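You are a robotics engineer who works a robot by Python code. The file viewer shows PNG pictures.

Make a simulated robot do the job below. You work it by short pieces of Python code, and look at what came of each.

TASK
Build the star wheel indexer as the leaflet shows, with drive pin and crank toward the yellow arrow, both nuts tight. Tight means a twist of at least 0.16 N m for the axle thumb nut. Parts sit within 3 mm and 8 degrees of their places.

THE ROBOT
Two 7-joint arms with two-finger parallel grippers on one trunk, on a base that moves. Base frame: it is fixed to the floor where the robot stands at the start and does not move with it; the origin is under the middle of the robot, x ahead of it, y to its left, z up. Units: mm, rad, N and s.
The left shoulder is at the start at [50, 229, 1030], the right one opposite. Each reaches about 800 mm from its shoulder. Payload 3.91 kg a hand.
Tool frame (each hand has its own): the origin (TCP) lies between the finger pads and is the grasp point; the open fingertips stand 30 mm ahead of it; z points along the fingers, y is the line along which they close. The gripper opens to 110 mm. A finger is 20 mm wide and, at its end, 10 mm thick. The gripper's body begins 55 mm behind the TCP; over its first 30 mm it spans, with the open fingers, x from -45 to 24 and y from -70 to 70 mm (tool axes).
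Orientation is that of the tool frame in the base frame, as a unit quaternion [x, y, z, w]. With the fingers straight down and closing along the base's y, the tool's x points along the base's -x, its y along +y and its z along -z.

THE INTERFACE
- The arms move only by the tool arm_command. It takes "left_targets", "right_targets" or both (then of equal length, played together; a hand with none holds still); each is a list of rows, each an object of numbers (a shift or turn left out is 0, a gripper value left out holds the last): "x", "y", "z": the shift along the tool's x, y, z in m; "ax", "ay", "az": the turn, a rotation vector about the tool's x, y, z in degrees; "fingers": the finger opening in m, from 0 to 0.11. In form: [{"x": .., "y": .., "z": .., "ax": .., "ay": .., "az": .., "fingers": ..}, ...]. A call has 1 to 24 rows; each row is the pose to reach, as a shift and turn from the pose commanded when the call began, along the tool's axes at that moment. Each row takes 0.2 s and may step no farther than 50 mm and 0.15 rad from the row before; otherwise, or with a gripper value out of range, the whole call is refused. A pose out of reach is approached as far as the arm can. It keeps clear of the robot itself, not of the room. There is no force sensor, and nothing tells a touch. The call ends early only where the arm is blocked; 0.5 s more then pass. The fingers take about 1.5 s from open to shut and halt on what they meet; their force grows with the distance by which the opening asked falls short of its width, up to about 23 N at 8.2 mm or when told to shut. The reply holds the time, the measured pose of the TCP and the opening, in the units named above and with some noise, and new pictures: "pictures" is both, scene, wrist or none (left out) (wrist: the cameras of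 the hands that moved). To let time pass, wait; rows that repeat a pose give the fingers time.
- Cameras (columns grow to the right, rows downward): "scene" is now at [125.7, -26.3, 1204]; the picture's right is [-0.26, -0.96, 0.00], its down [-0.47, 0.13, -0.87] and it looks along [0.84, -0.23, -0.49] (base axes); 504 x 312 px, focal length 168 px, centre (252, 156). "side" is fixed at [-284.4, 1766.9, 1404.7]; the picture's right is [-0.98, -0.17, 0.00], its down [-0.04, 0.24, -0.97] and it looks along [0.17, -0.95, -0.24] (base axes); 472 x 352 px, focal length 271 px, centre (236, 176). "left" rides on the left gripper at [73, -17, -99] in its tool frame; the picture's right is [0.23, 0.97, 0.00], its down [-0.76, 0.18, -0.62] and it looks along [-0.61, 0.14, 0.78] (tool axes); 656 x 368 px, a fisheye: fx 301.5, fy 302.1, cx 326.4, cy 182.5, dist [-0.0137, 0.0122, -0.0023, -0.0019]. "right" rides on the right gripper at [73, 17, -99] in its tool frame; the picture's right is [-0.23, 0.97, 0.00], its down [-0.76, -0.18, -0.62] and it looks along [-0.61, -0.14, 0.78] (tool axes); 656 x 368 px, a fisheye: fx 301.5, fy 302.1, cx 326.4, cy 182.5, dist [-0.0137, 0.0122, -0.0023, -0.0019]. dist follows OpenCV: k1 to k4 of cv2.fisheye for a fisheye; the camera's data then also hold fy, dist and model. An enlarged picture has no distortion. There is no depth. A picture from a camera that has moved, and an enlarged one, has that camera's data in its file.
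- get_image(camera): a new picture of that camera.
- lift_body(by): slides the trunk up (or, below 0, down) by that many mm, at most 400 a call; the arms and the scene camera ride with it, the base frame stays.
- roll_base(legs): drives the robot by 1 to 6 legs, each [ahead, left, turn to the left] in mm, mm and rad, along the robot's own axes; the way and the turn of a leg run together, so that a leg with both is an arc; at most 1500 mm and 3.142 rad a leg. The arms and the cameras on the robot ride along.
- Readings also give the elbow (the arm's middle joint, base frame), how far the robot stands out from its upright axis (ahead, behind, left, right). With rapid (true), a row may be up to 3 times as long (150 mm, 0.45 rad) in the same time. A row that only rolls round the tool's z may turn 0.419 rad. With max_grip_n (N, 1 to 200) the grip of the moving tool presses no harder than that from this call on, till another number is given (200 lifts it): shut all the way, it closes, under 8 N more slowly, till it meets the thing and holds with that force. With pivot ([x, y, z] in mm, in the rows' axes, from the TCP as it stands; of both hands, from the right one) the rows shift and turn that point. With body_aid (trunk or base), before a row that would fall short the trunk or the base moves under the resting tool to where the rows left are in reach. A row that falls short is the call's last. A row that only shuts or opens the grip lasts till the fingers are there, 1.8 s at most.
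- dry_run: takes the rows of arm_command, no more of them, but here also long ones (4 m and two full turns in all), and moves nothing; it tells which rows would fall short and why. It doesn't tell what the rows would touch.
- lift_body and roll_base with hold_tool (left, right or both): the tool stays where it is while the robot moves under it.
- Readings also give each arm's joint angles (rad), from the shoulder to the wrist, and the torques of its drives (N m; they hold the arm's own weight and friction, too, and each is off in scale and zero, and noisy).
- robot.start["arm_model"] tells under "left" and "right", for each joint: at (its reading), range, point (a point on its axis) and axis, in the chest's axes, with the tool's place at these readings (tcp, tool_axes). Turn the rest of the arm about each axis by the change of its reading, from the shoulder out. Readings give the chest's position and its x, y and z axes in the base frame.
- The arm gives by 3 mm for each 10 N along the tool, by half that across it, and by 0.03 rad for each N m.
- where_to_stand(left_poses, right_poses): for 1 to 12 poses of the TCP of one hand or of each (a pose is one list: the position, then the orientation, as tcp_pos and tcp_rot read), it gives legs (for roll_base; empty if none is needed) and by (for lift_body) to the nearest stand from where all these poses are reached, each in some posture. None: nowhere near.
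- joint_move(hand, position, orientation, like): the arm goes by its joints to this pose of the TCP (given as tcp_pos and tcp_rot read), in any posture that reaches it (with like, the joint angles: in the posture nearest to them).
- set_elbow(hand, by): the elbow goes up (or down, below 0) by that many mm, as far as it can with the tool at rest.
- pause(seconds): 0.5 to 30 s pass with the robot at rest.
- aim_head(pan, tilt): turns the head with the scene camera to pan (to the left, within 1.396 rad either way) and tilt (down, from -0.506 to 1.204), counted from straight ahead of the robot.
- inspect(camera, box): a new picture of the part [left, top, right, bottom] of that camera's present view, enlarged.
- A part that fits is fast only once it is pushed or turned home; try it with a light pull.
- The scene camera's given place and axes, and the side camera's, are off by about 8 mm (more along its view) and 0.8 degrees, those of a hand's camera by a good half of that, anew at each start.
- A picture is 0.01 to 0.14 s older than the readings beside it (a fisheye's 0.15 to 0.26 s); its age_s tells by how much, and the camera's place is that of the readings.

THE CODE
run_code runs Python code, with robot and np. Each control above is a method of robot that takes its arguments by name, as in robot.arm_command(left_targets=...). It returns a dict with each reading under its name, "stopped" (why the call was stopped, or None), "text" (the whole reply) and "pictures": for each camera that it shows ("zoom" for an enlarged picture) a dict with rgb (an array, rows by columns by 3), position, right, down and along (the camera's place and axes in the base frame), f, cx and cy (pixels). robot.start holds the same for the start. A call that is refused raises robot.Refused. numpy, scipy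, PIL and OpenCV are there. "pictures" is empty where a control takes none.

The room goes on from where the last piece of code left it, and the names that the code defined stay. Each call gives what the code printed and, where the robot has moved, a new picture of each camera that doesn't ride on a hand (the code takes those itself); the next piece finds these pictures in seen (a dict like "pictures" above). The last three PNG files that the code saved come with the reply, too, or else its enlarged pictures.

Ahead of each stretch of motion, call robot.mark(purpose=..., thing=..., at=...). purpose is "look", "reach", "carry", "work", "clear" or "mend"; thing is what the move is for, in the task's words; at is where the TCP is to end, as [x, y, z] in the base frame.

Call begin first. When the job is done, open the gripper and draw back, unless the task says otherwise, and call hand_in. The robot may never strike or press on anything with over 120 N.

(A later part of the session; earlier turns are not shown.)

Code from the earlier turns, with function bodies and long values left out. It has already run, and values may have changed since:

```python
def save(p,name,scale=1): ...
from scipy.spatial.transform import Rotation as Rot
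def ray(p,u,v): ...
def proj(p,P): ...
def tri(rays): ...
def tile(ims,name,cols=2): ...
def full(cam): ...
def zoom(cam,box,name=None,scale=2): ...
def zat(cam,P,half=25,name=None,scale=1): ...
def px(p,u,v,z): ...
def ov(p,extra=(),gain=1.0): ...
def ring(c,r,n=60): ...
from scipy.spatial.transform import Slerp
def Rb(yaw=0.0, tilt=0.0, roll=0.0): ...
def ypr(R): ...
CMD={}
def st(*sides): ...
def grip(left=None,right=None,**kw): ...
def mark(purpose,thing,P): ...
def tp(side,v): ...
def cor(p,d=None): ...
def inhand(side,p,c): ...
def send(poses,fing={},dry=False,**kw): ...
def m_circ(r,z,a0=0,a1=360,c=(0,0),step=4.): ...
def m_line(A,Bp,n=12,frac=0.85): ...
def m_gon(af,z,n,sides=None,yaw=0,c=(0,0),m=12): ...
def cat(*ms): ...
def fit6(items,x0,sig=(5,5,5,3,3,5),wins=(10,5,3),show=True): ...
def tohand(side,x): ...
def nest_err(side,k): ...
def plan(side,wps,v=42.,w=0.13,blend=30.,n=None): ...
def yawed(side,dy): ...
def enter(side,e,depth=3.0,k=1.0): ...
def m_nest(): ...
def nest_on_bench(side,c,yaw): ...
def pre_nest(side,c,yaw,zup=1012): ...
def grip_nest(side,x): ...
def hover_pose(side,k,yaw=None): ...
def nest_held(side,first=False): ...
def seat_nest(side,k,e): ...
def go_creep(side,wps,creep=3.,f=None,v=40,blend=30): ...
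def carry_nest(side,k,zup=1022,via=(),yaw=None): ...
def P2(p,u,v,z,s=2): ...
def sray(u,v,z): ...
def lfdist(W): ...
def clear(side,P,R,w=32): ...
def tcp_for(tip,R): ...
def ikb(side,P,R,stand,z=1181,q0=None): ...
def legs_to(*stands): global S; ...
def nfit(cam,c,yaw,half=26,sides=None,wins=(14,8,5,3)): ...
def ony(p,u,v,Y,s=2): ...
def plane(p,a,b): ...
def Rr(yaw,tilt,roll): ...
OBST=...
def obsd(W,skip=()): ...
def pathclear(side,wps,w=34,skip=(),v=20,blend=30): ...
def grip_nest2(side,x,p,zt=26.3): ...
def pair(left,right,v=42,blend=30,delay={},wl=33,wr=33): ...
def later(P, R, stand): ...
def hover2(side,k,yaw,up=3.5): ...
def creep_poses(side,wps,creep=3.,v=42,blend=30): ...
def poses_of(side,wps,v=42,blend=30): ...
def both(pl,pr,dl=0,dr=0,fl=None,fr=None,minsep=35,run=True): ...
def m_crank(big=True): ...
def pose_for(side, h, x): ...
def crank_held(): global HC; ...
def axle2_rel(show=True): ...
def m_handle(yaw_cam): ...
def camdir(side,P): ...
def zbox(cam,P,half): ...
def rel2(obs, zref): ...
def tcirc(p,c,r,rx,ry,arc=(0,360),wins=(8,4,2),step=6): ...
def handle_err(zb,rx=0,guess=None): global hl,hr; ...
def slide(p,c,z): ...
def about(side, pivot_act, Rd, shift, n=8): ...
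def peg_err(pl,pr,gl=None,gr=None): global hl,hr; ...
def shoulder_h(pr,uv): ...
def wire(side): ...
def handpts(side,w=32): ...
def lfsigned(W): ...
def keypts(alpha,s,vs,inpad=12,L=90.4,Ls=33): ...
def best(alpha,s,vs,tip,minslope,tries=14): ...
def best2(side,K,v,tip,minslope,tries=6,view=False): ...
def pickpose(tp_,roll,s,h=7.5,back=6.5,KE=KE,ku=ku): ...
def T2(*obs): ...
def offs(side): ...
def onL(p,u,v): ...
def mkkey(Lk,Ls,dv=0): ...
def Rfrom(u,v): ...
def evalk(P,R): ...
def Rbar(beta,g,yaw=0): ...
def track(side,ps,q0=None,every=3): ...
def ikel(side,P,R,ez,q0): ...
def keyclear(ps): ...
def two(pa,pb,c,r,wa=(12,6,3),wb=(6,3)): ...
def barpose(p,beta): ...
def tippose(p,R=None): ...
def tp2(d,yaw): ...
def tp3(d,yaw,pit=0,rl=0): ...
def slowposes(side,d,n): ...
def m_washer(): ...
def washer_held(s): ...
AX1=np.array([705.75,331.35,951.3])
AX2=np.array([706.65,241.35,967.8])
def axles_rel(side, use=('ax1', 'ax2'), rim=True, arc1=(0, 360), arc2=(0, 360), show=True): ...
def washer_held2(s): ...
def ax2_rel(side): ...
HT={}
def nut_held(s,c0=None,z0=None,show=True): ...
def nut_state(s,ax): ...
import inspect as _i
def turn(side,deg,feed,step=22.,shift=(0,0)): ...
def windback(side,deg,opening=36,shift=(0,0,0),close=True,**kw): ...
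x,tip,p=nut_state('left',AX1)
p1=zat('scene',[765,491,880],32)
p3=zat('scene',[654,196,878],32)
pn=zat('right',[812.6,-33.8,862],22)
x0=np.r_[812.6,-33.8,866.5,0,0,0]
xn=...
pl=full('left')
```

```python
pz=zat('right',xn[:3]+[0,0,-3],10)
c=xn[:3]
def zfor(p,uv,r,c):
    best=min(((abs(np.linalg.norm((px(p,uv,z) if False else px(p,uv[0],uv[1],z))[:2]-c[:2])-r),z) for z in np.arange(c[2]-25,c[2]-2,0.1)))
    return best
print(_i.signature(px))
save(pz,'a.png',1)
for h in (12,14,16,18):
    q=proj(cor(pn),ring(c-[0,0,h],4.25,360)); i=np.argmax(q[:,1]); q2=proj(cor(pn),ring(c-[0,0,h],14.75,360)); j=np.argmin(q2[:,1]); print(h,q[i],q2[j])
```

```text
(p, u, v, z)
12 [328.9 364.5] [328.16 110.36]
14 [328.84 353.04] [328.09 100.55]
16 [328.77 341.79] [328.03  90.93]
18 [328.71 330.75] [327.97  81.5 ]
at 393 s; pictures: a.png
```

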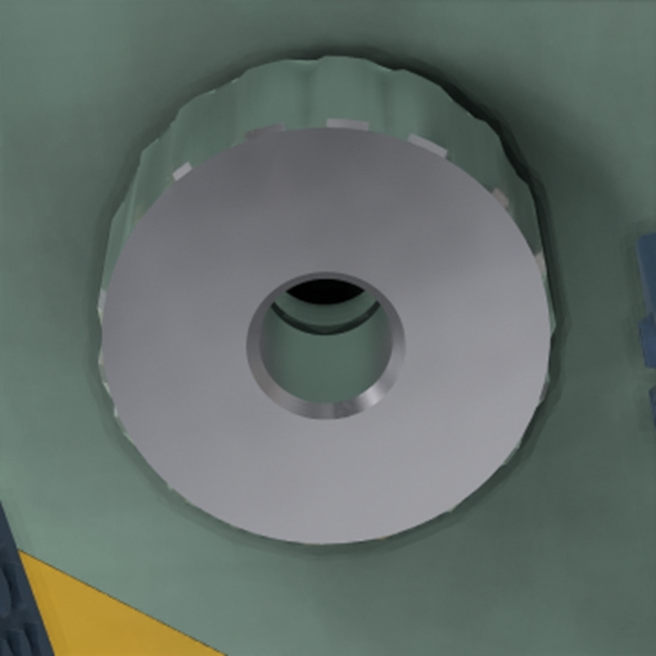

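```python
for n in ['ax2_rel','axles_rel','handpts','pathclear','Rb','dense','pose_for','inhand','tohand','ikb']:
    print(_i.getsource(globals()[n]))
print(OBST.shape if hasattr(OBST,'shape') else type(OBST))
print(Rb(0,12,0))
```

```text
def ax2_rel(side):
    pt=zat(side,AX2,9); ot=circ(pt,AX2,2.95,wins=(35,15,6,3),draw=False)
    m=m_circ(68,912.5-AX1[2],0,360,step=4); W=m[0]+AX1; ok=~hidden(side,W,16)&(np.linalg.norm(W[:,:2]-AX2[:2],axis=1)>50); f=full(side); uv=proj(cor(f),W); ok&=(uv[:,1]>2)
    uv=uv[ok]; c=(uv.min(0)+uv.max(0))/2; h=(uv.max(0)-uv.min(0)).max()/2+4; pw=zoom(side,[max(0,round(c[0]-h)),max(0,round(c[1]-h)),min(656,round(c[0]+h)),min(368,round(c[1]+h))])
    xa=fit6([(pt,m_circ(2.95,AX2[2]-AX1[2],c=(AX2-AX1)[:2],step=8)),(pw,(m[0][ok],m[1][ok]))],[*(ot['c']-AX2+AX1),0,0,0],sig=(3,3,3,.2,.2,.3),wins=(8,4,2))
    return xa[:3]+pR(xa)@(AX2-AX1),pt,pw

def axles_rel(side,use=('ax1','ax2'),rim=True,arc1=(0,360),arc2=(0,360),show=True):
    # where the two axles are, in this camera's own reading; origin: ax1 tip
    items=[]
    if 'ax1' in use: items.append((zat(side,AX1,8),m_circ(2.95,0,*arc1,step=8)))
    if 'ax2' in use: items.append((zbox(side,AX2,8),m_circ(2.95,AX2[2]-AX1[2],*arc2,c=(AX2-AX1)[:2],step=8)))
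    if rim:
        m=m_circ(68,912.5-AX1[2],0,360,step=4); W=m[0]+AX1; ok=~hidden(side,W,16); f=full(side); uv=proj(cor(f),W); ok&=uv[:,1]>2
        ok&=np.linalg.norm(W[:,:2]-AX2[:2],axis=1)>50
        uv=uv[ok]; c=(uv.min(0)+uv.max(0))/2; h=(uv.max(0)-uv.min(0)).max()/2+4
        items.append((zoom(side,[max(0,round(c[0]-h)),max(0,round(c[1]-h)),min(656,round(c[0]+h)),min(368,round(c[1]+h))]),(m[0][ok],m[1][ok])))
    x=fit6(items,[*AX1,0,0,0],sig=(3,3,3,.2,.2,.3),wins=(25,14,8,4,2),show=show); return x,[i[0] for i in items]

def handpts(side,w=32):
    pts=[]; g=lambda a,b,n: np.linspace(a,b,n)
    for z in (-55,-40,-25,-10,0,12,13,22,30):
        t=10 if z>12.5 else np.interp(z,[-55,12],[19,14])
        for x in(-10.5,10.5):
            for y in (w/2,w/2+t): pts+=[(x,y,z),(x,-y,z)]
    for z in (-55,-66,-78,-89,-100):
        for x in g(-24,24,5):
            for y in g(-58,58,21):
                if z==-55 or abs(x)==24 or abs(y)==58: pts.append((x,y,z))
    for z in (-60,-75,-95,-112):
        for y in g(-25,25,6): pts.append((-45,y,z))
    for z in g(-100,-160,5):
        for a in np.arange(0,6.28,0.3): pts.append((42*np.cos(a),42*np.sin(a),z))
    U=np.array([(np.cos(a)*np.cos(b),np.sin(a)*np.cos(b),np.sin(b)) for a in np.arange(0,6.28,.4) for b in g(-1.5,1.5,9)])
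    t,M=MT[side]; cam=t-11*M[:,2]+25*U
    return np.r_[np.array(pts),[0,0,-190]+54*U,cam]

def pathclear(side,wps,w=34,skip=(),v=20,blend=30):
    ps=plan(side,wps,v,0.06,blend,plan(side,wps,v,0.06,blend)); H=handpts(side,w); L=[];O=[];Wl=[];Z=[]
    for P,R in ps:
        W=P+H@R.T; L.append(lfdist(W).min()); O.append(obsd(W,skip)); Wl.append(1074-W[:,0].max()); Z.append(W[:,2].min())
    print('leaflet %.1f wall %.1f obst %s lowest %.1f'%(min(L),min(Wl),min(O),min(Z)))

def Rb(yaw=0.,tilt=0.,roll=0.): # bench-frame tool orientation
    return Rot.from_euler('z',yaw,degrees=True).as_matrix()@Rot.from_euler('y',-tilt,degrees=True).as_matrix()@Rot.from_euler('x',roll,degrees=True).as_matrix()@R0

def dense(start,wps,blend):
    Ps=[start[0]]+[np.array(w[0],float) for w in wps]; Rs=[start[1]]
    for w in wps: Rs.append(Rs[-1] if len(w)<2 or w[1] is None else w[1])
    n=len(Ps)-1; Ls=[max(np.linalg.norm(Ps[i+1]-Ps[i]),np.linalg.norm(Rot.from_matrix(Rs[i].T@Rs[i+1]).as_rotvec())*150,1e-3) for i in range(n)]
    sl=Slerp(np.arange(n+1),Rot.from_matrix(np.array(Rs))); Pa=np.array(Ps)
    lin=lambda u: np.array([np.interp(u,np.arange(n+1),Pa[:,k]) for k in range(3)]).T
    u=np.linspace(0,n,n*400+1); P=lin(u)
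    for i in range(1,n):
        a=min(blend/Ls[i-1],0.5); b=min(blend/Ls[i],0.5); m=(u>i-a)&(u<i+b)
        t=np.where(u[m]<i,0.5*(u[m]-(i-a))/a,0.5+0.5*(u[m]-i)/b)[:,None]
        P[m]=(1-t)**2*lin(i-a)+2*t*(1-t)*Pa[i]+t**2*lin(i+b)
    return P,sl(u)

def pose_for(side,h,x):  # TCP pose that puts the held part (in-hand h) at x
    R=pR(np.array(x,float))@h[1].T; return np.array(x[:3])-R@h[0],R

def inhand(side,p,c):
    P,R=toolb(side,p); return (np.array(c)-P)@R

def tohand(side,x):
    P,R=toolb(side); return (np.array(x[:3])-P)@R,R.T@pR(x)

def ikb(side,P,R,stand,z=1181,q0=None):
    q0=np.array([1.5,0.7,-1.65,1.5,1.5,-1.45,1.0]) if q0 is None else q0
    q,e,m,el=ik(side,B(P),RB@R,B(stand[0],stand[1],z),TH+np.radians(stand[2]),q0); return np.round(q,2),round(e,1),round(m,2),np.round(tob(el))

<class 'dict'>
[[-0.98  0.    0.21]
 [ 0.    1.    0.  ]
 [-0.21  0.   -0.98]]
at 393 s; pictures: none, as the robot has not moved
```

```python
Pl=CMD['left'][0]
FB=np.array([757.5,491.3,883.8]); RBk=Rb(-1.5,12); TB=FB-30*RBk[:,2]
wl=[(Pl+[0,0,36],Rb(150)),([722,395,1012],Rb(250)),([746,478,985],Rb(340,9)),(TB+[0,0,24],RBk)]
pl=plan('left',wl,30,0.34,25,plan('left',wl,30,0.34,25)); print(len(pl))
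print(max(np.linalg.norm(a[0]-b[0]) for a,b in zip(pl,pl[1:])),max(Rot.from_matrix(a[1].T@b[1]).magnitude() for a,b in zip(pl,pl[1:])))
for P,R in pl: print(P,ypr(R))
pathclear('left',wl,36)
Pr,Rr=CMD['right']; d=Rr@np.array([-1.3,-0.44,26.9]); pr=slowposes('right',d,10)
both(pl,pr,dr=len(pl)-10,run=False)
```

```text
19
23.743138000831113 0.31842873970324626
[705.92 331.71 972.43] [104.89  -0.     0.  ]
[705.92 331.71 982.64] [119.48  -0.     0.  ]
[705.92 331.71 995.39] [137.73  -0.     0.  ]
[ 706.93  335.7  1004.24] [155.97  -0.     0.  ]
[ 709.81  347.03 1005.91] [174.22  -0.     0.  ]
[ 712.75  358.58 1007.38] [-167.54   -0.      0.  ]
[ 715.68  370.13 1008.84] [-149.3   -0.     0. ]
[ 718.61  381.68 1010.31] [-131.05   -0.      0.  ]
[ 721.67  393.56 1011.32] [-112.81   -0.      0.  ]
[ 726.1   409.18 1007.39] [-94.67   1.35   1.03]
[ 730.95  425.94 1001.93] [-76.56   3.23   1.74]
[735.79 442.7  996.48] [-58.43   5.24   1.83]
[740.64 459.46 991.03] [-40.24   7.18   1.28]
[745.5  475.9  982.23] [-21.95   8.85   0.15]
[748.7  484.9  960.49] [-10.55  10.54   0.12]
[750.32 489.06 945.7 ] [-4.82 11.47  0.07]
[751.06 490.95 938.97] [-2.21 11.89  0.02]
[751.24 491.4  937.36] [-1.58 11.99  0.  ]
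[751.26 491.46 937.14] [-1.5 12.  -0. ]
leaflet 121.7 wall 258.1 obst (2.4, 'ax1') lowest 905.6
rows 19 hand-hand 183
Traceback (most recent call last):
  File "code237", line 9, in <module>
    both(pl,pr,dr=len(pl)-10,run=False)
    ~~~~^^^^^^^^^^^^^^^^^^^^^^^^^^^^^^^
  File "code137", line 11, in both
    if d<minsep or not t.startswith('every row is in reach'): raise RuntimeError(t)
                                                              ^^^^^^^^^^^^^^^^^^^^^
RuntimeError: left hand would fall short: row 11 (row 11: joint 7 at its end (1 is at the shoulder); short by 10.0 mm and 3.194 rad; another posture of the arm reaches the last pose; with body_aid the robot looks for a place from which the rows are in reach)
at 393 s; pictures: scene, side
```

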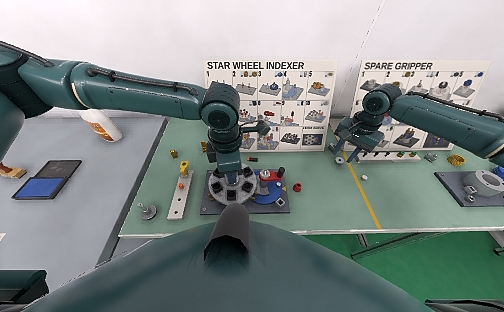

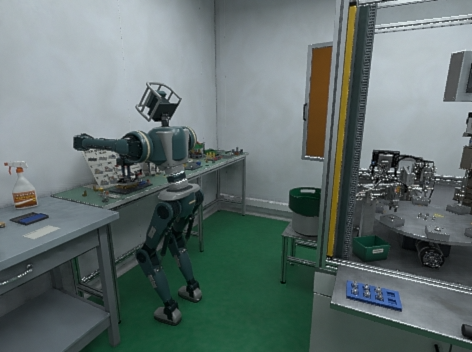

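```python
def rows_of(side,poses,fing=None):
    P0,R0_=CMD[side]; out=[]; prev=np.zeros(3)
    for i,(P,R) in enumerate(poses):
        d=(P-P0)@R0_/1000; a=Rot.from_matrix(R0_.T@R).as_rotvec(degrees=True); n=np.linalg.norm(a)
        if n>1e-6:
            b=a*(1-360/n)
            if np.linalg.norm(b-prev)<np.linalg.norm(a-prev): a=b
        prev=a
        row=dict(x=d[0],y=d[1],z=d[2],ax=a[0],ay=a[1],az=a[2]); row={k:float(v) for k,v in row.items()}
        if fing is not None:
            f,at=fing if isinstance(fing,tuple) else (fing,0)
            if i>=int(at*len(poses)): row['fingers']=f/1000
        out.append(row)
    return out
both(pl,pr,dr=len(pl)-10,run=False); print(rows_of('left',pl)[-1])
```

```text
rows 19 hand-hand 183
{'x': -0.15130079141821304, 'y': -0.0684614385722388, 'z': 0.030825838261592253, 'ax': -27.018718192217662, 'ay': 22.671396469972702, 'az': -257.06593196669286}
at 393 s; pictures: scene, side
```

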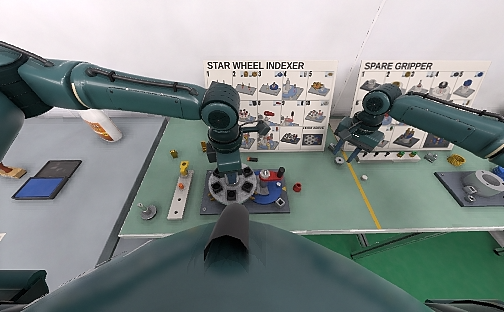

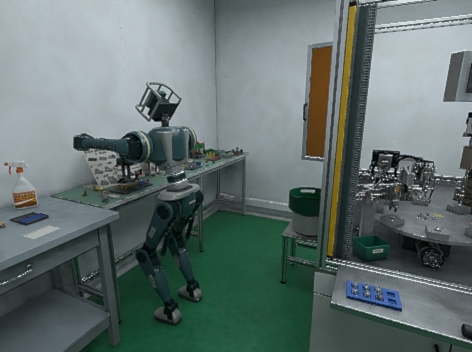

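```python
mark('clear','thumb nut on the dial axle',pl[3][0])
grip(left=37)
mark('reach','second thumb nut',pr[-1][0])
pr2=[CMD['right']]*(len(pl)-10)+pr
send({'left':pl,'right':pr2},{'left':(28,0.6)},rapid=True); st()
pn=zat('right',[812.6,-33.8,862],22); x0=np.r_[813.2,-34.3,866.5,0,0,0]
xn=fit6([(pn,cat(m_circ(5.185,0,step=6),m_circ(14.6,0,step=4)))],x0,sig=(4,4,4,.01,.01,.01),wins=(24,16,8,4,2),show=False); print(xn, inhand('right',pn,xn[:3]))
save(pn,'a.png',1); save(full('left'),'b.png',2)
```

```text
left [749.1  490.39 938.17] [-1.81 12.2   0.12] cmd-act [ 2.16  1.07 -1.02] w 28.7 q [1.698, 0.939, -1.958, 2.183, 1.255, -1.232, 1.295] tq [8.99, 1.11, 5.04, 0.16, -0.18, 0.1, 0.09]
right [813.41 -36.26 888.11] [-45.13  -0.04  -0.03] cmd-act [-0.18  1.26 -0.01] w 37.5 q [1.218, 1.014, -1.442, 1.637, 1.375, -1.414, 1.4] tq [10.43, 2.21, 7.41, 0.98, -0.05, -0.03, -0.11]
[813.52 -34.58 866.11   0.     0.    -0.  ] [ 1.1   1.27 22.  ]
at 398 s; pictures: scene, side, a.png, b.png
```

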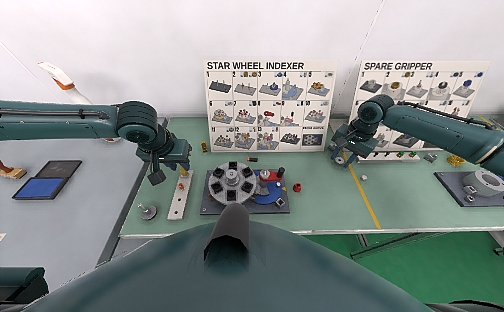

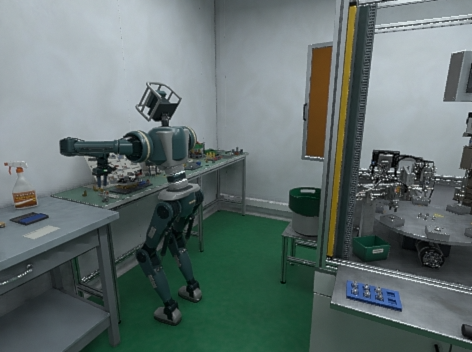

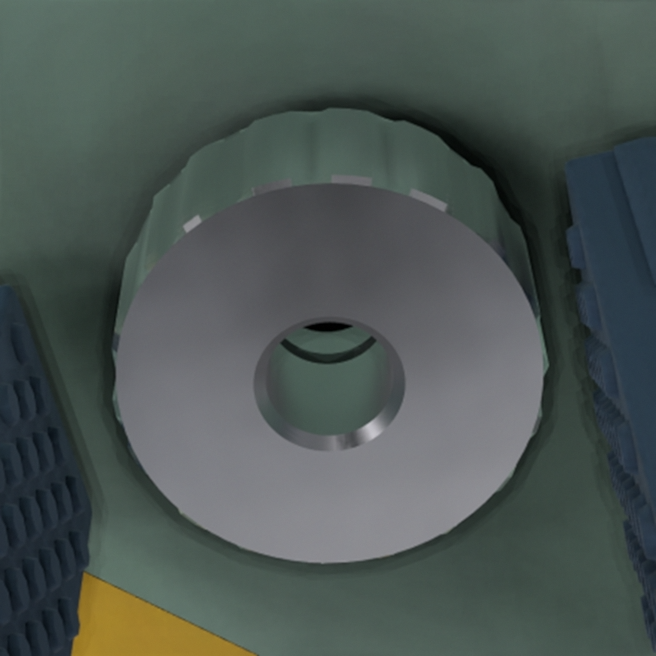

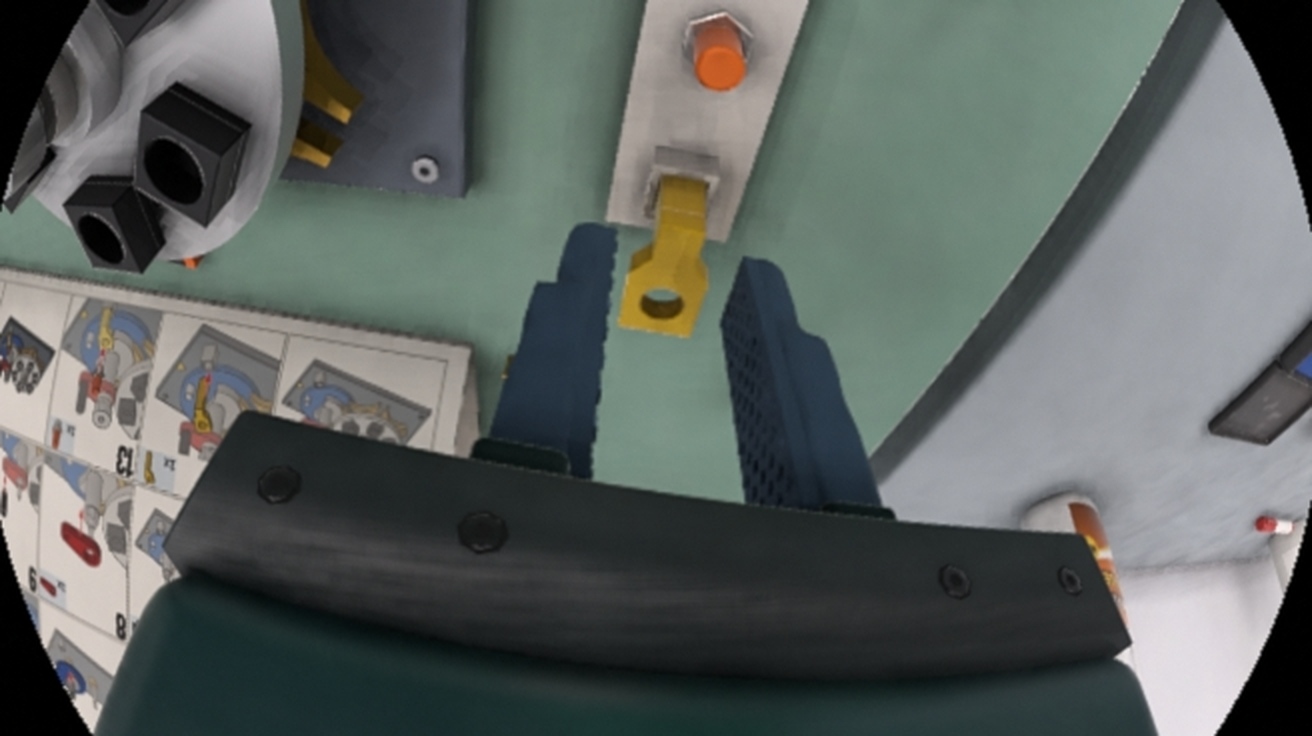

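```python
pb=zat('left',[768,491,882],30); save(pb,'a.png',2)
ps_=zat('left',[713.3,491.7,872],18); save(ps_,'b.png',1)
pbs=zat('scene',[765,491,880],32); save(pbs,'c.png',1)
```

```text
at 398 s; pictures: a.png, b.png, c.png
```

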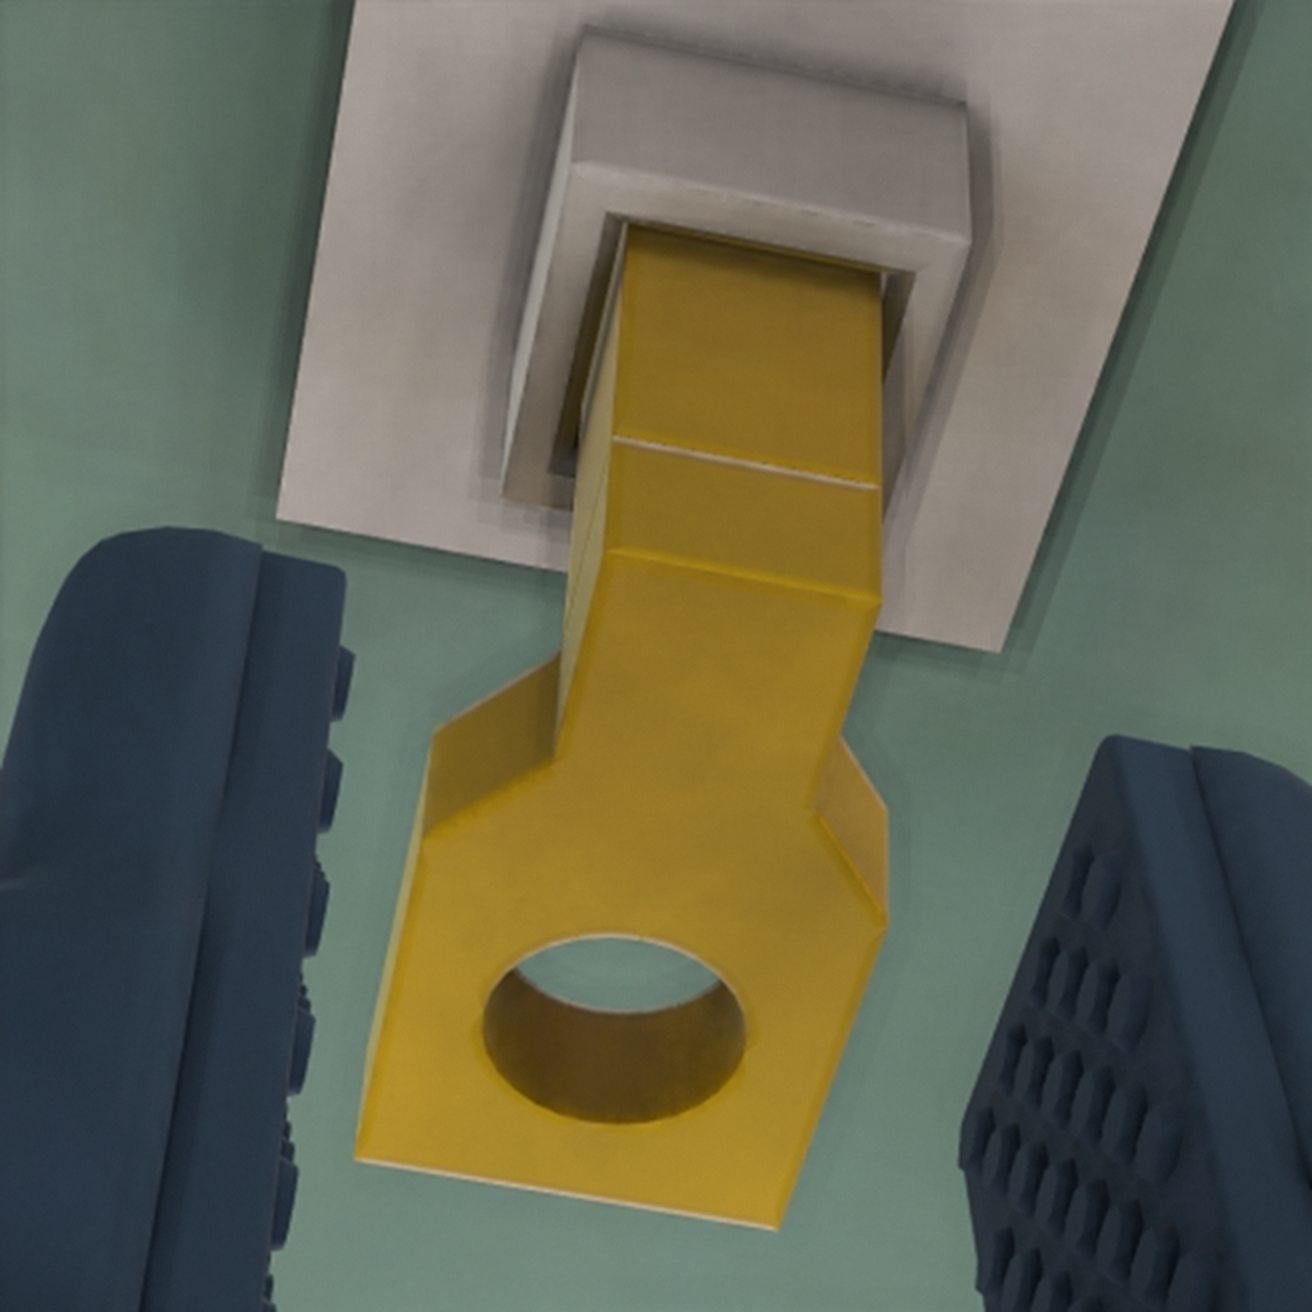

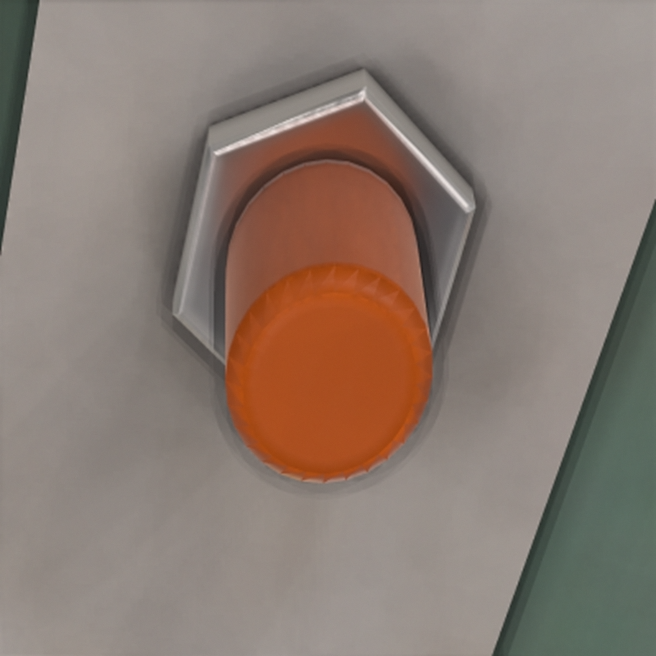

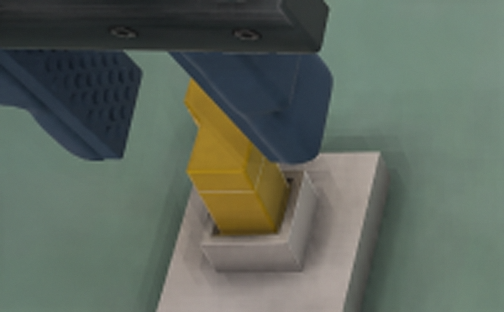

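```python
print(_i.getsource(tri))
L=[(607,548),(882,602),(553,762),(812,812),(423,842),(888,920),(356,1160),(779,1229)]
Sx=[(490,337),(373,337),(514,246),(397,248),(575,196),(366,197),(620,33),(416,35)]
for a,b in zip(L,Sx):
    print(tri((pb,a[0]/2,a[1]/2),(p1,b[0]/2,b[1]/2)), px(pb,a[0]/2,a[1]/2,893.8))
for nm,uv,z in (('seam',(613,438),886),('seam',(878,487),886)):
    print(nm,[px(pb,uv[0]/2,uv[1]/2,z) for z in (885,886,887)])
print('holder',[px(pb,u/2,v/2,868) for u,v in ((573,162),(970,243),(502,492))],[px(pb,u/2,v/2,859) for u,v in ((583,28),(966,102))])
print('hole',[px(pb,u/2,v/2,893.8) for u,v in ((483,1027),(747,1030),(612,932),(615,1123))])
```

```text
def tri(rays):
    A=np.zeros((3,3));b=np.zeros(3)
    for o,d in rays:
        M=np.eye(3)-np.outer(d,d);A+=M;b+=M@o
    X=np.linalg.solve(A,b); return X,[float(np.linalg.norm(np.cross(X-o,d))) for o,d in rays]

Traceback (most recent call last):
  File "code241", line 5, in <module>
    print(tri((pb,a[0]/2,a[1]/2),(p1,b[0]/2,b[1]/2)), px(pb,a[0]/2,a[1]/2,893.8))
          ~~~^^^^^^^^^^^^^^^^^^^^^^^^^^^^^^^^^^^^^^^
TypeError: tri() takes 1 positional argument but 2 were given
at 398 s; pictures: none, as the robot has not moved
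```

```python
for a,b in zip(L,Sx):
    print(tri([ray(cor(pb),a[0]/2,a[1]/2),ray(cor(p1),b[0]/2,b[1]/2)]), px(pb,a[0]/2,a[1]/2,893.8))
for nm,uv,z in (('seam',(613,438),886),('seam',(878,487),886)):
    print(nm,[px(pb,uv[0]/2,uv[1]/2,z) for z in (885,886,887)])
print('holder',[px(pb,u/2,v/2,868) for u,v in ((573,162),(970,243),(502,492))],[px(pb,u/2,v/2,859) for u,v in ((583,28),(966,102))])
print('hole',[px(pb,u/2,v/2,893.8) for u,v in ((483,1027),(747,1030),(612,932),(615,1123))])
```

```text
(array([753.8 , 486.57, 891.37]), [0.08477040503201866, 0.08477040503210669]) [751.89 486.28 893.8 ]
(array([753.91, 498.74, 891.36]), [0.09540720396225567, 0.09540720396195743]) [751.98 498.21 893.8 ]
(array([764.83, 486.36, 892.41]), [0.09638183586742805, 0.09638183586734751]) [763.79 486.25 893.8 ]
(array([763.98, 498.13, 893.53]), [0.15612557583380463, 0.15612557583359965]) [763.94 498.15 893.8 ]
(array([771.36, 481.47, 892.05]), [0.026878147508932814, 0.02687814750921517]) [769.77 481.34 893.8 ]
(array([771.65, 503.79, 891.54]), [0.16322917984191007, 0.1632291798417643]) [769.45 503.14 893.8 ]
(array([793.29, 481.55, 891.95]), [0.029246454414017683, 0.029246454414194885]) [791.36 481.43 893.8 ]
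(array([793.17, 503.69, 891.94]), [0.00723995942802554, 0.007239959428011361]) [791.19 503.22 893.8 ]
seam [array([752.63, 486.33, 885.  ]), array([751.93, 486.23, 886.  ]), array([751.23, 486.13, 887.  ])]
seam [array([752.51, 498.24, 885.  ]), array([751.81, 498.05, 886.  ]), array([751.12, 497.86, 887.  ])]
holder [array([750.14, 483.23, 868.  ]), array([750.18, 502.19, 868.  ]), array([768.86, 483.27, 868.  ])] [array([748.56, 482.97, 859.  ]), array([748.3 , 501.68, 859.  ])]
hole [array([780.69, 486.05, 893.8 ]), array([777.88, 498.42, 893.8 ]), array([773.18, 490.85, 893.8 ]), array([785.64, 493.55, 893.8 ])]
at 398 s; pictures: none, as the robot has not moved
```

```python
def m_brk(top=True,post=0):
    o=[(-6,-6),(6,-6),(11.7,-11),(33.5,-11),(33.5,11),(11.7,11),(6,6),(-6,6)]
    E=[m_line(np.r_[o[i],0],np.r_[o[(i+1)%8],0]) for i in range(8)]
    return E
EB=m_brk(); mH=m_circ(6.35,0,c=(21.5,0),step=8)
pb['ov']=[]; p1['ov']=[]
xb=fit6([(pb,cat(*EB,mH)),(p1,cat(*EB,mH))],[758.8,492.35,892.5,0,0,0],sig=(3,3,3,1,1,3),wins=(12,8,4,2))
save(ov(pb),'a.png',1) if False else None
FB=np.array([xb[0]-4.2,xb[1],xb[2]-12]); RBk=Rb(xb[5],12); TB=FB-30*RBk[:,2]; print(TB)
P,R=CMD['left']; T=TB+[0.3,0.3,-0.7]; sl=Slerp([0,1],Rot.from_matrix([R,RBk])); k=(1-np.cos(np.pi*np.arange(1,10)/9))/2
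pl=[(P+(T-P)*u,sl(min(1,u)).as_matrix()) for u in k]; pr=slowposes('right',[0.2,0.9,0],4)
mark('reach','yellow bracket',T)
both(pl,pr); st()
pb2=zat('left',[768,492,885],30); xb2=fit6([(pb2,cat(EB[2],EB[3],EB[4],EB[7],EB[0],EB[6],mH))],xb,sig=(3,3,3,.5,.5,3),wins=(16,8,4,2)); print(tohand('left',xb2)[0], 'want',(xb[:3]-TB)@RBk)
save(pb2,'a.png',1)
x,pn=nut_held('right',c0=xn[:3]); save(pn,'b.png',1)
```

```text
pose [759.18 492.36 892.37   0.44  -0.48   0.05] ['0.35/0.90', '0.20/1.00']
[748.75 492.36 909.71]
rows 9 hand-hand 373
left [748.3  491.48 909.44] [-0.26 12.17  0.07] cmd-act [ 0.75  1.18 -0.43] w 28.7 q [1.63, 0.925, -1.981, 2.159, 1.175, -1.196, 1.342] tq [8.88, 0.51, 4.93, 0.19, -0.2, 0.11, 0.19]
right [813.23 -34.58 888.2 ] [-45.19  -0.07   0.  ] cmd-act [ 0.2   0.48 -0.1 ] w 37.5 q [1.218, 1.011, -1.442, 1.639, 1.375, -1.414, 1.401] tq [10.77, 2.72, 7.56, 1.06, -0.02, -0.11, -0.13]
pose [758.18 491.66 892.36   0.22   0.38   0.24] ['0.23/0.95']
[-6.06  0.2  18.78] want [-6.6  -0.   19.14]
pose [813.21 -34.04 866.53   0.     0.    -0.  ] ['0.10/0.99']
 nut in hand [ 0.38  0.37 21.67]
at 400 s; pictures: scene, side, a.png, b.png
```

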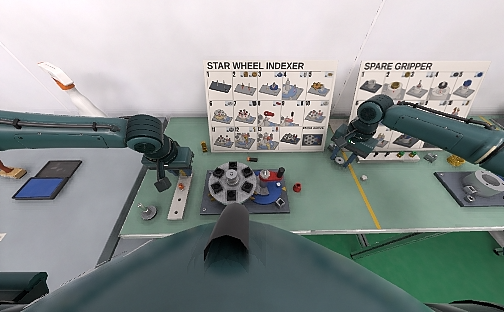

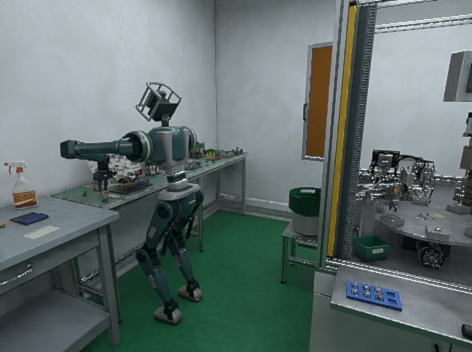

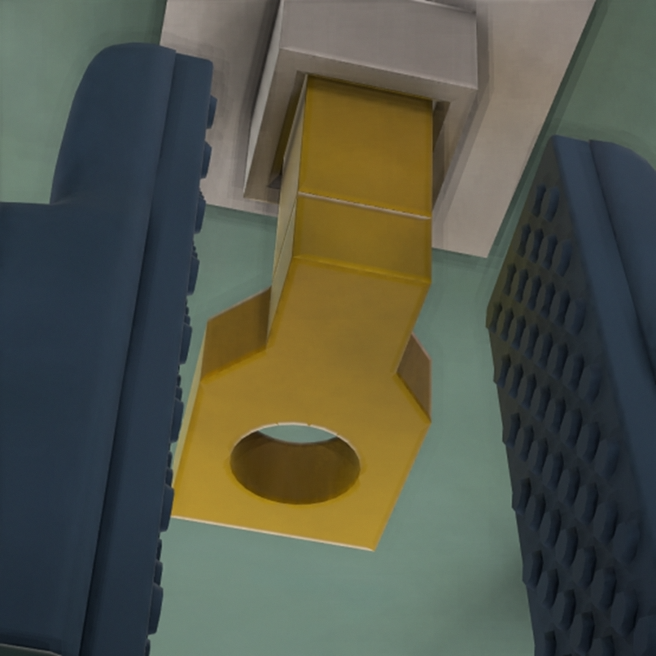

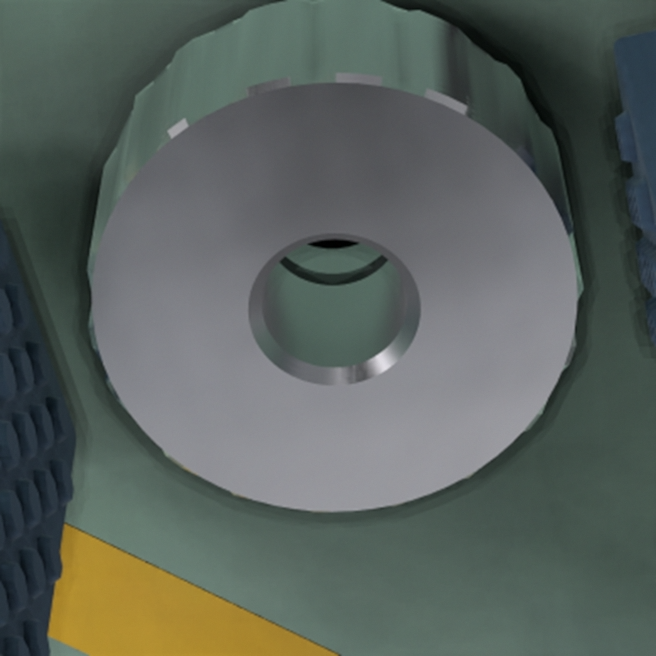

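```python
grip(left=0,right=0); st()
pb2=zat('left',[768,492,885],30); xb2=fit6([(pb2,cat(EB[3],EB[4],EB[7],mH,EB[2]))],xb2,sig=(3,3,3,1,1,3),wins=(16,8,4,2)); HB=tohand('left',xb2); print(HB[0]); save(pb2,'a.png',1)
x,pn=nut_held('right'); save(pn,'b.png',1)
Pr=CMD['right'][0]; TN=np.array([AX2[0],AX2[1],AX2[2]+30+17+HT['right'][2]])
wr=[(Pr+[0,0,60],Rb(-35)),([785,30,1010],Rb(45)),([745,140,1042],Rb(150)),(TN,Rb(248))]
pr=plan('right',wr,34,0.3,30,plan('right',wr,34,0.3,30)); pathclear('right',wr,29)
pl=slowposes('left',[0,0,40],12)
both(pl,pr,run=False); print([np.round(P) for P,R in pr])
```

```text
left [748.94 492.19 912.05] [-0.25 12.15  0.2 ] cmd-act [ 0.11  0.47 -3.03] w 11.4 q [1.632, 0.925, -1.981, 2.159, 1.178, -1.197, 1.342] tq [9.04, 1.18, 5.19, 0.23, -0.2, 0.07, 0.15]
right [813.39 -34.32 889.25] [-45.14  -0.08   0.02] cmd-act [ 0.04  0.22 -1.15] w 29.1 q [1.218, 1.012, -1.442, 1.639, 1.375, -1.415, 1.401] tq [10.83, 3.06, 7.54, 0.84, -0.02, -0.1, -0.14]
pose [757.02 489.93 892.27   0.22   0.31   6.19] ['0.31/0.11']
[-3.75 -2.3  21.03]
pose [813.14 -34.08 866.82   0.    -0.    -0.  ] ['0.12/1.00']
 nut in hand [ 0.32 -0.01 22.43]
leaflet 42.1 wall 203.1 obst (2.2, 'nut2') lowest 865.0
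rows 23 hand-hand 111
[array([813., -34., 900.]), array([813., -34., 926.]), array([811., -28., 953.]), array([805., -15., 967.]), array([799.,  -2., 980.]), array([793.,  12., 992.]), array([ 787.,   25., 1005.]), array([ 781.,   40., 1013.]), array([ 775.,   58., 1018.]), array([ 769.,   75., 1023.]), array([ 762.,   92., 1028.]), array([ 756.,  109., 1033.]), array([ 750.,  127., 1038.]), array([ 743.,  144., 1041.]), array([ 737.,  161., 1041.]), array([ 731.,  178., 1040.]), array([ 724.,  195., 1039.]), array([ 718.,  212., 1039.]), array([ 712.,  227., 1038.]), array([ 709.,  236., 1037.]), array([ 707.,  240., 1037.]), array([ 707.,  241., 1037.]), array([ 707.,  241., 1037.])]
at 401 s; pictures: scene, side, a.png, b.png
```

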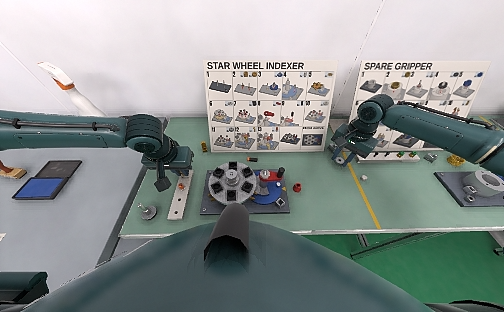

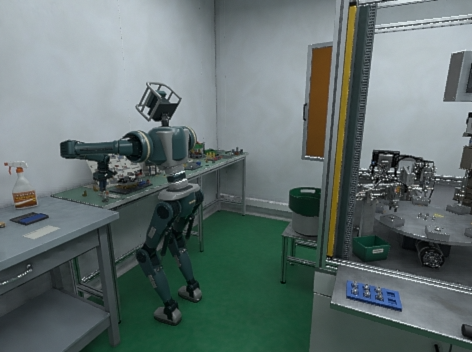

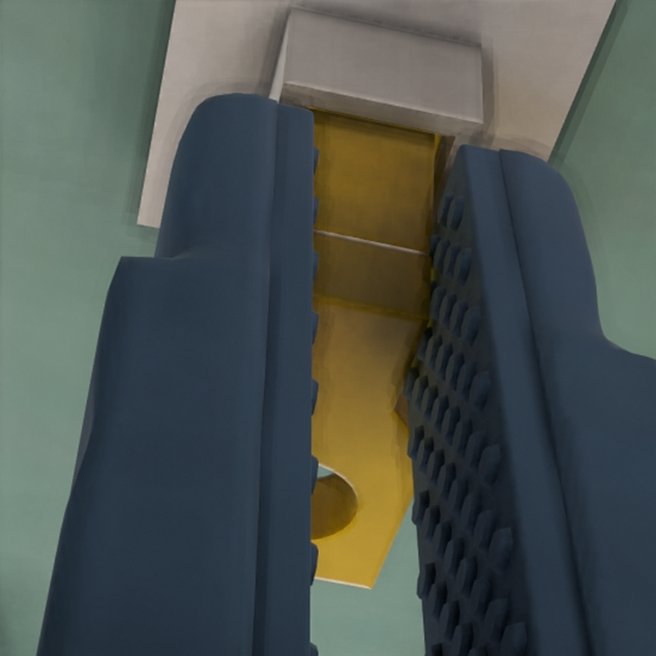

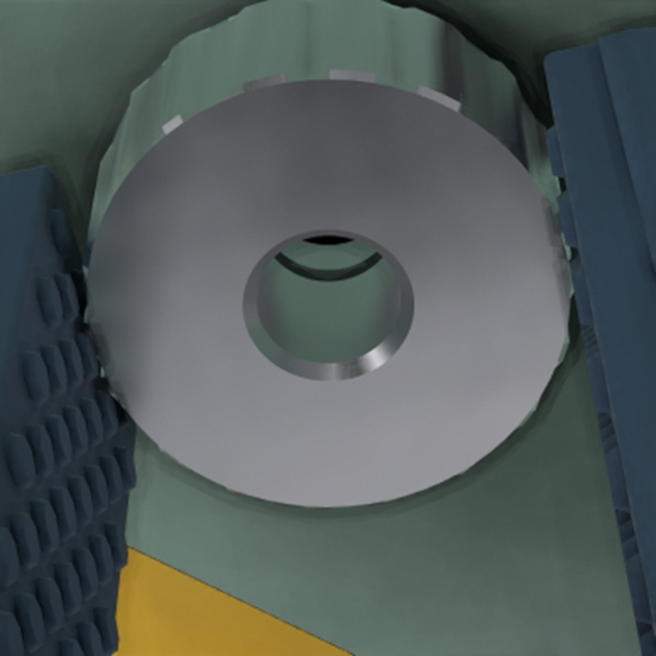

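```python
pl=slowposes('left',[0,0,48],11); pr2=[CMD['right']]+pr
both(pl,pr2,run=False)
mark('carry','second thumb nut',TN)
send({'left':pl+[pl[-1]]*(len(pr2)-len(pl)),'right':pr2},rapid=True); st()
save(full('right'),'a.png',2)
pb3=zat('left',tp('left',[-4,0,38]),30); save(pb3,'b.png',1)
pbs=zat('scene',tp('left',[-4,0,38]),36); save(pbs,'c.png',2)
```

```text
rows 24 hand-hand 111
left [748.23 490.6  957.28] [-0.17 12.12  0.15] cmd-act [ 0.81  2.06 -0.27] w 11.4 q [1.728, 0.948, -1.936, 2.196, 1.295, -1.267, 1.309] tq [9.33, 0.54, 5.35, -0.31, -0.15, 0.03, 0.15]
right [ 706.68  241.8  1037.51] [-111.89   -0.01   -0.01] cmd-act [-0.03 -0.45 -0.28] w 29.1 q [1.499, 0.443, -1.384, 2.014, 1.578, -1.738, -2.782] tq [11.51, -0.28, 7.29, -0.18, -0.12, -0.2, -0.15]
at 406 s; pictures: scene, side, a.png, b.png, c.png
```

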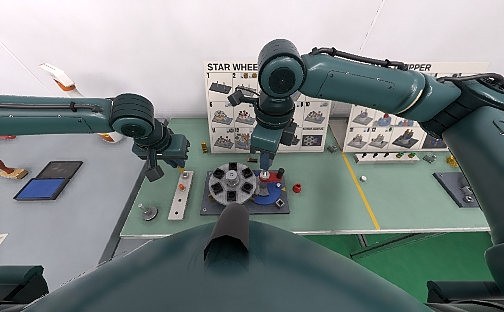

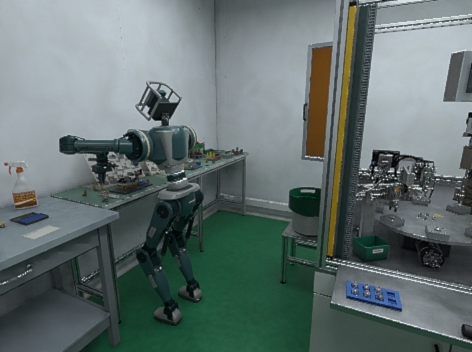

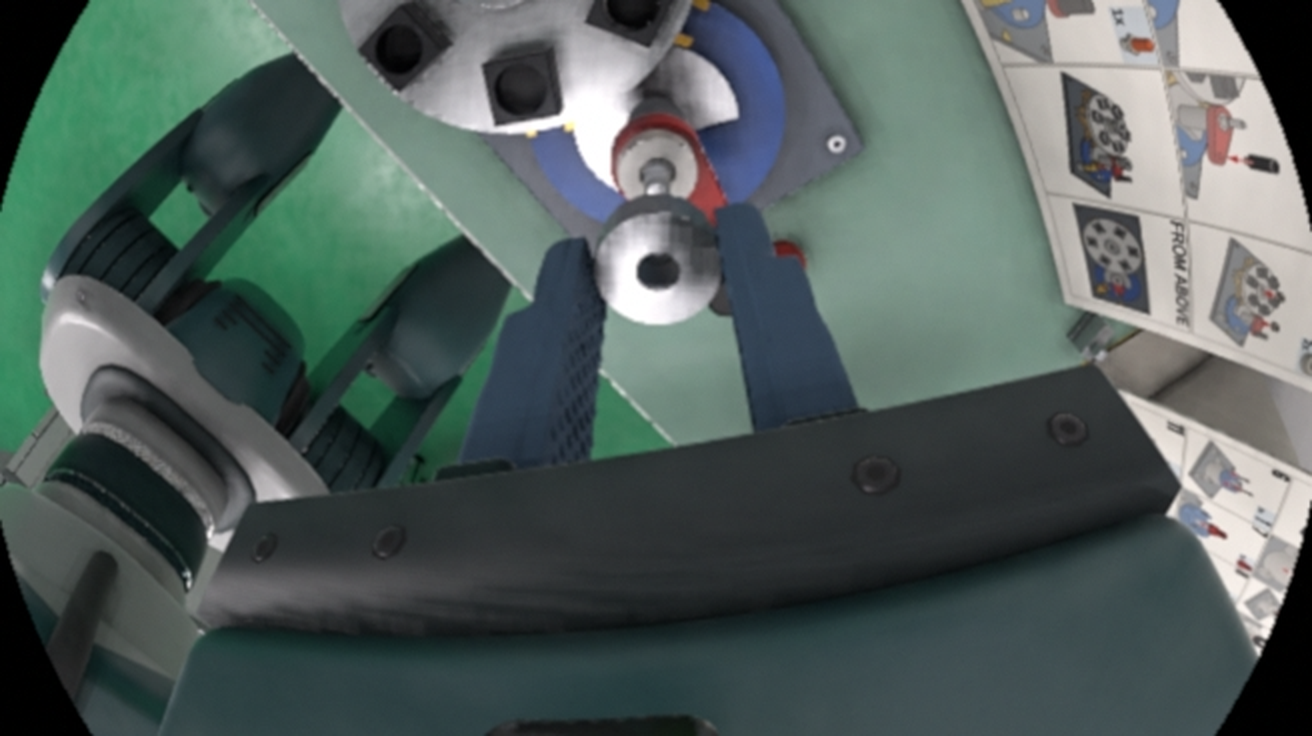

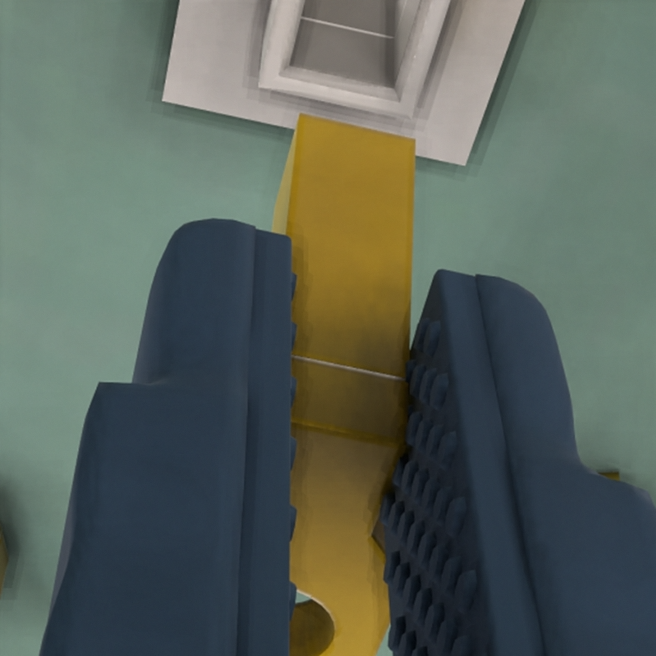

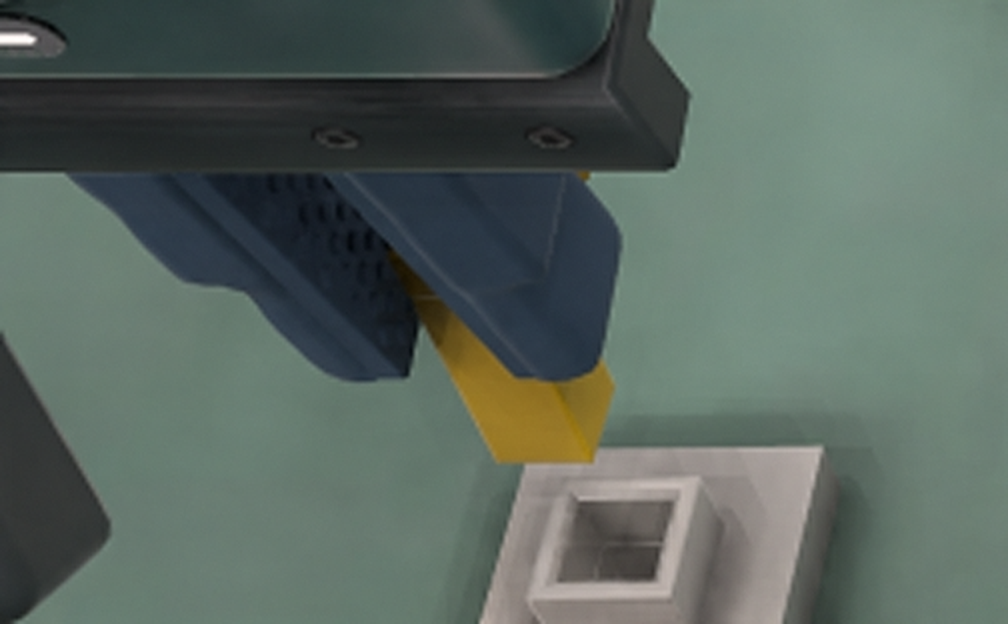

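```python
x,pn=nut_held('right'); 
tip2,pt,pw=ax2_rel('right'); print('tip',tip2,'nut top',x[:3],'d',x[:3]-tip2)
pwz=zat('right',AX2-[0,0,18],22)
xw=fit6([(pt,m_circ(2.95,0,step=8)),(pwz,m_circ(15,-18.6,camdir('right',np.r_[AX2,0,0,0])-110,camdir('right',np.r_[AX2,0,0,0])+110))],np.r_[tip2,0,0,0],sig=(3,3,3,.2,.2,.01),wins=(10,5,3))
save(pt,'a.png',1); save(pwz,'b.png',1); pz=zat('scene',[706.6,241.3,985],45,'c.png',2)
```

```text
pose [ 706.78  242.11 1015.1    -0.     -0.     -0.  ] ['0.10/0.99']
 nut in hand [ 0.32 -0.01 22.41]
pose [709.45 331.73 958.93  -0.02  -0.    -1.09] ['0.35/0.22', '0.43/0.94']
tip [708.65 241.74 975.46] nut top [ 706.78  242.11 1015.1 ] d [-1.86  0.37 39.65]
pose [708.98 241.39 975.32  -0.01   0.02   0.  ] ['1.07/0.20', '0.66/0.36']
at 406 s; pictures: a.png, b.png, c.png
```

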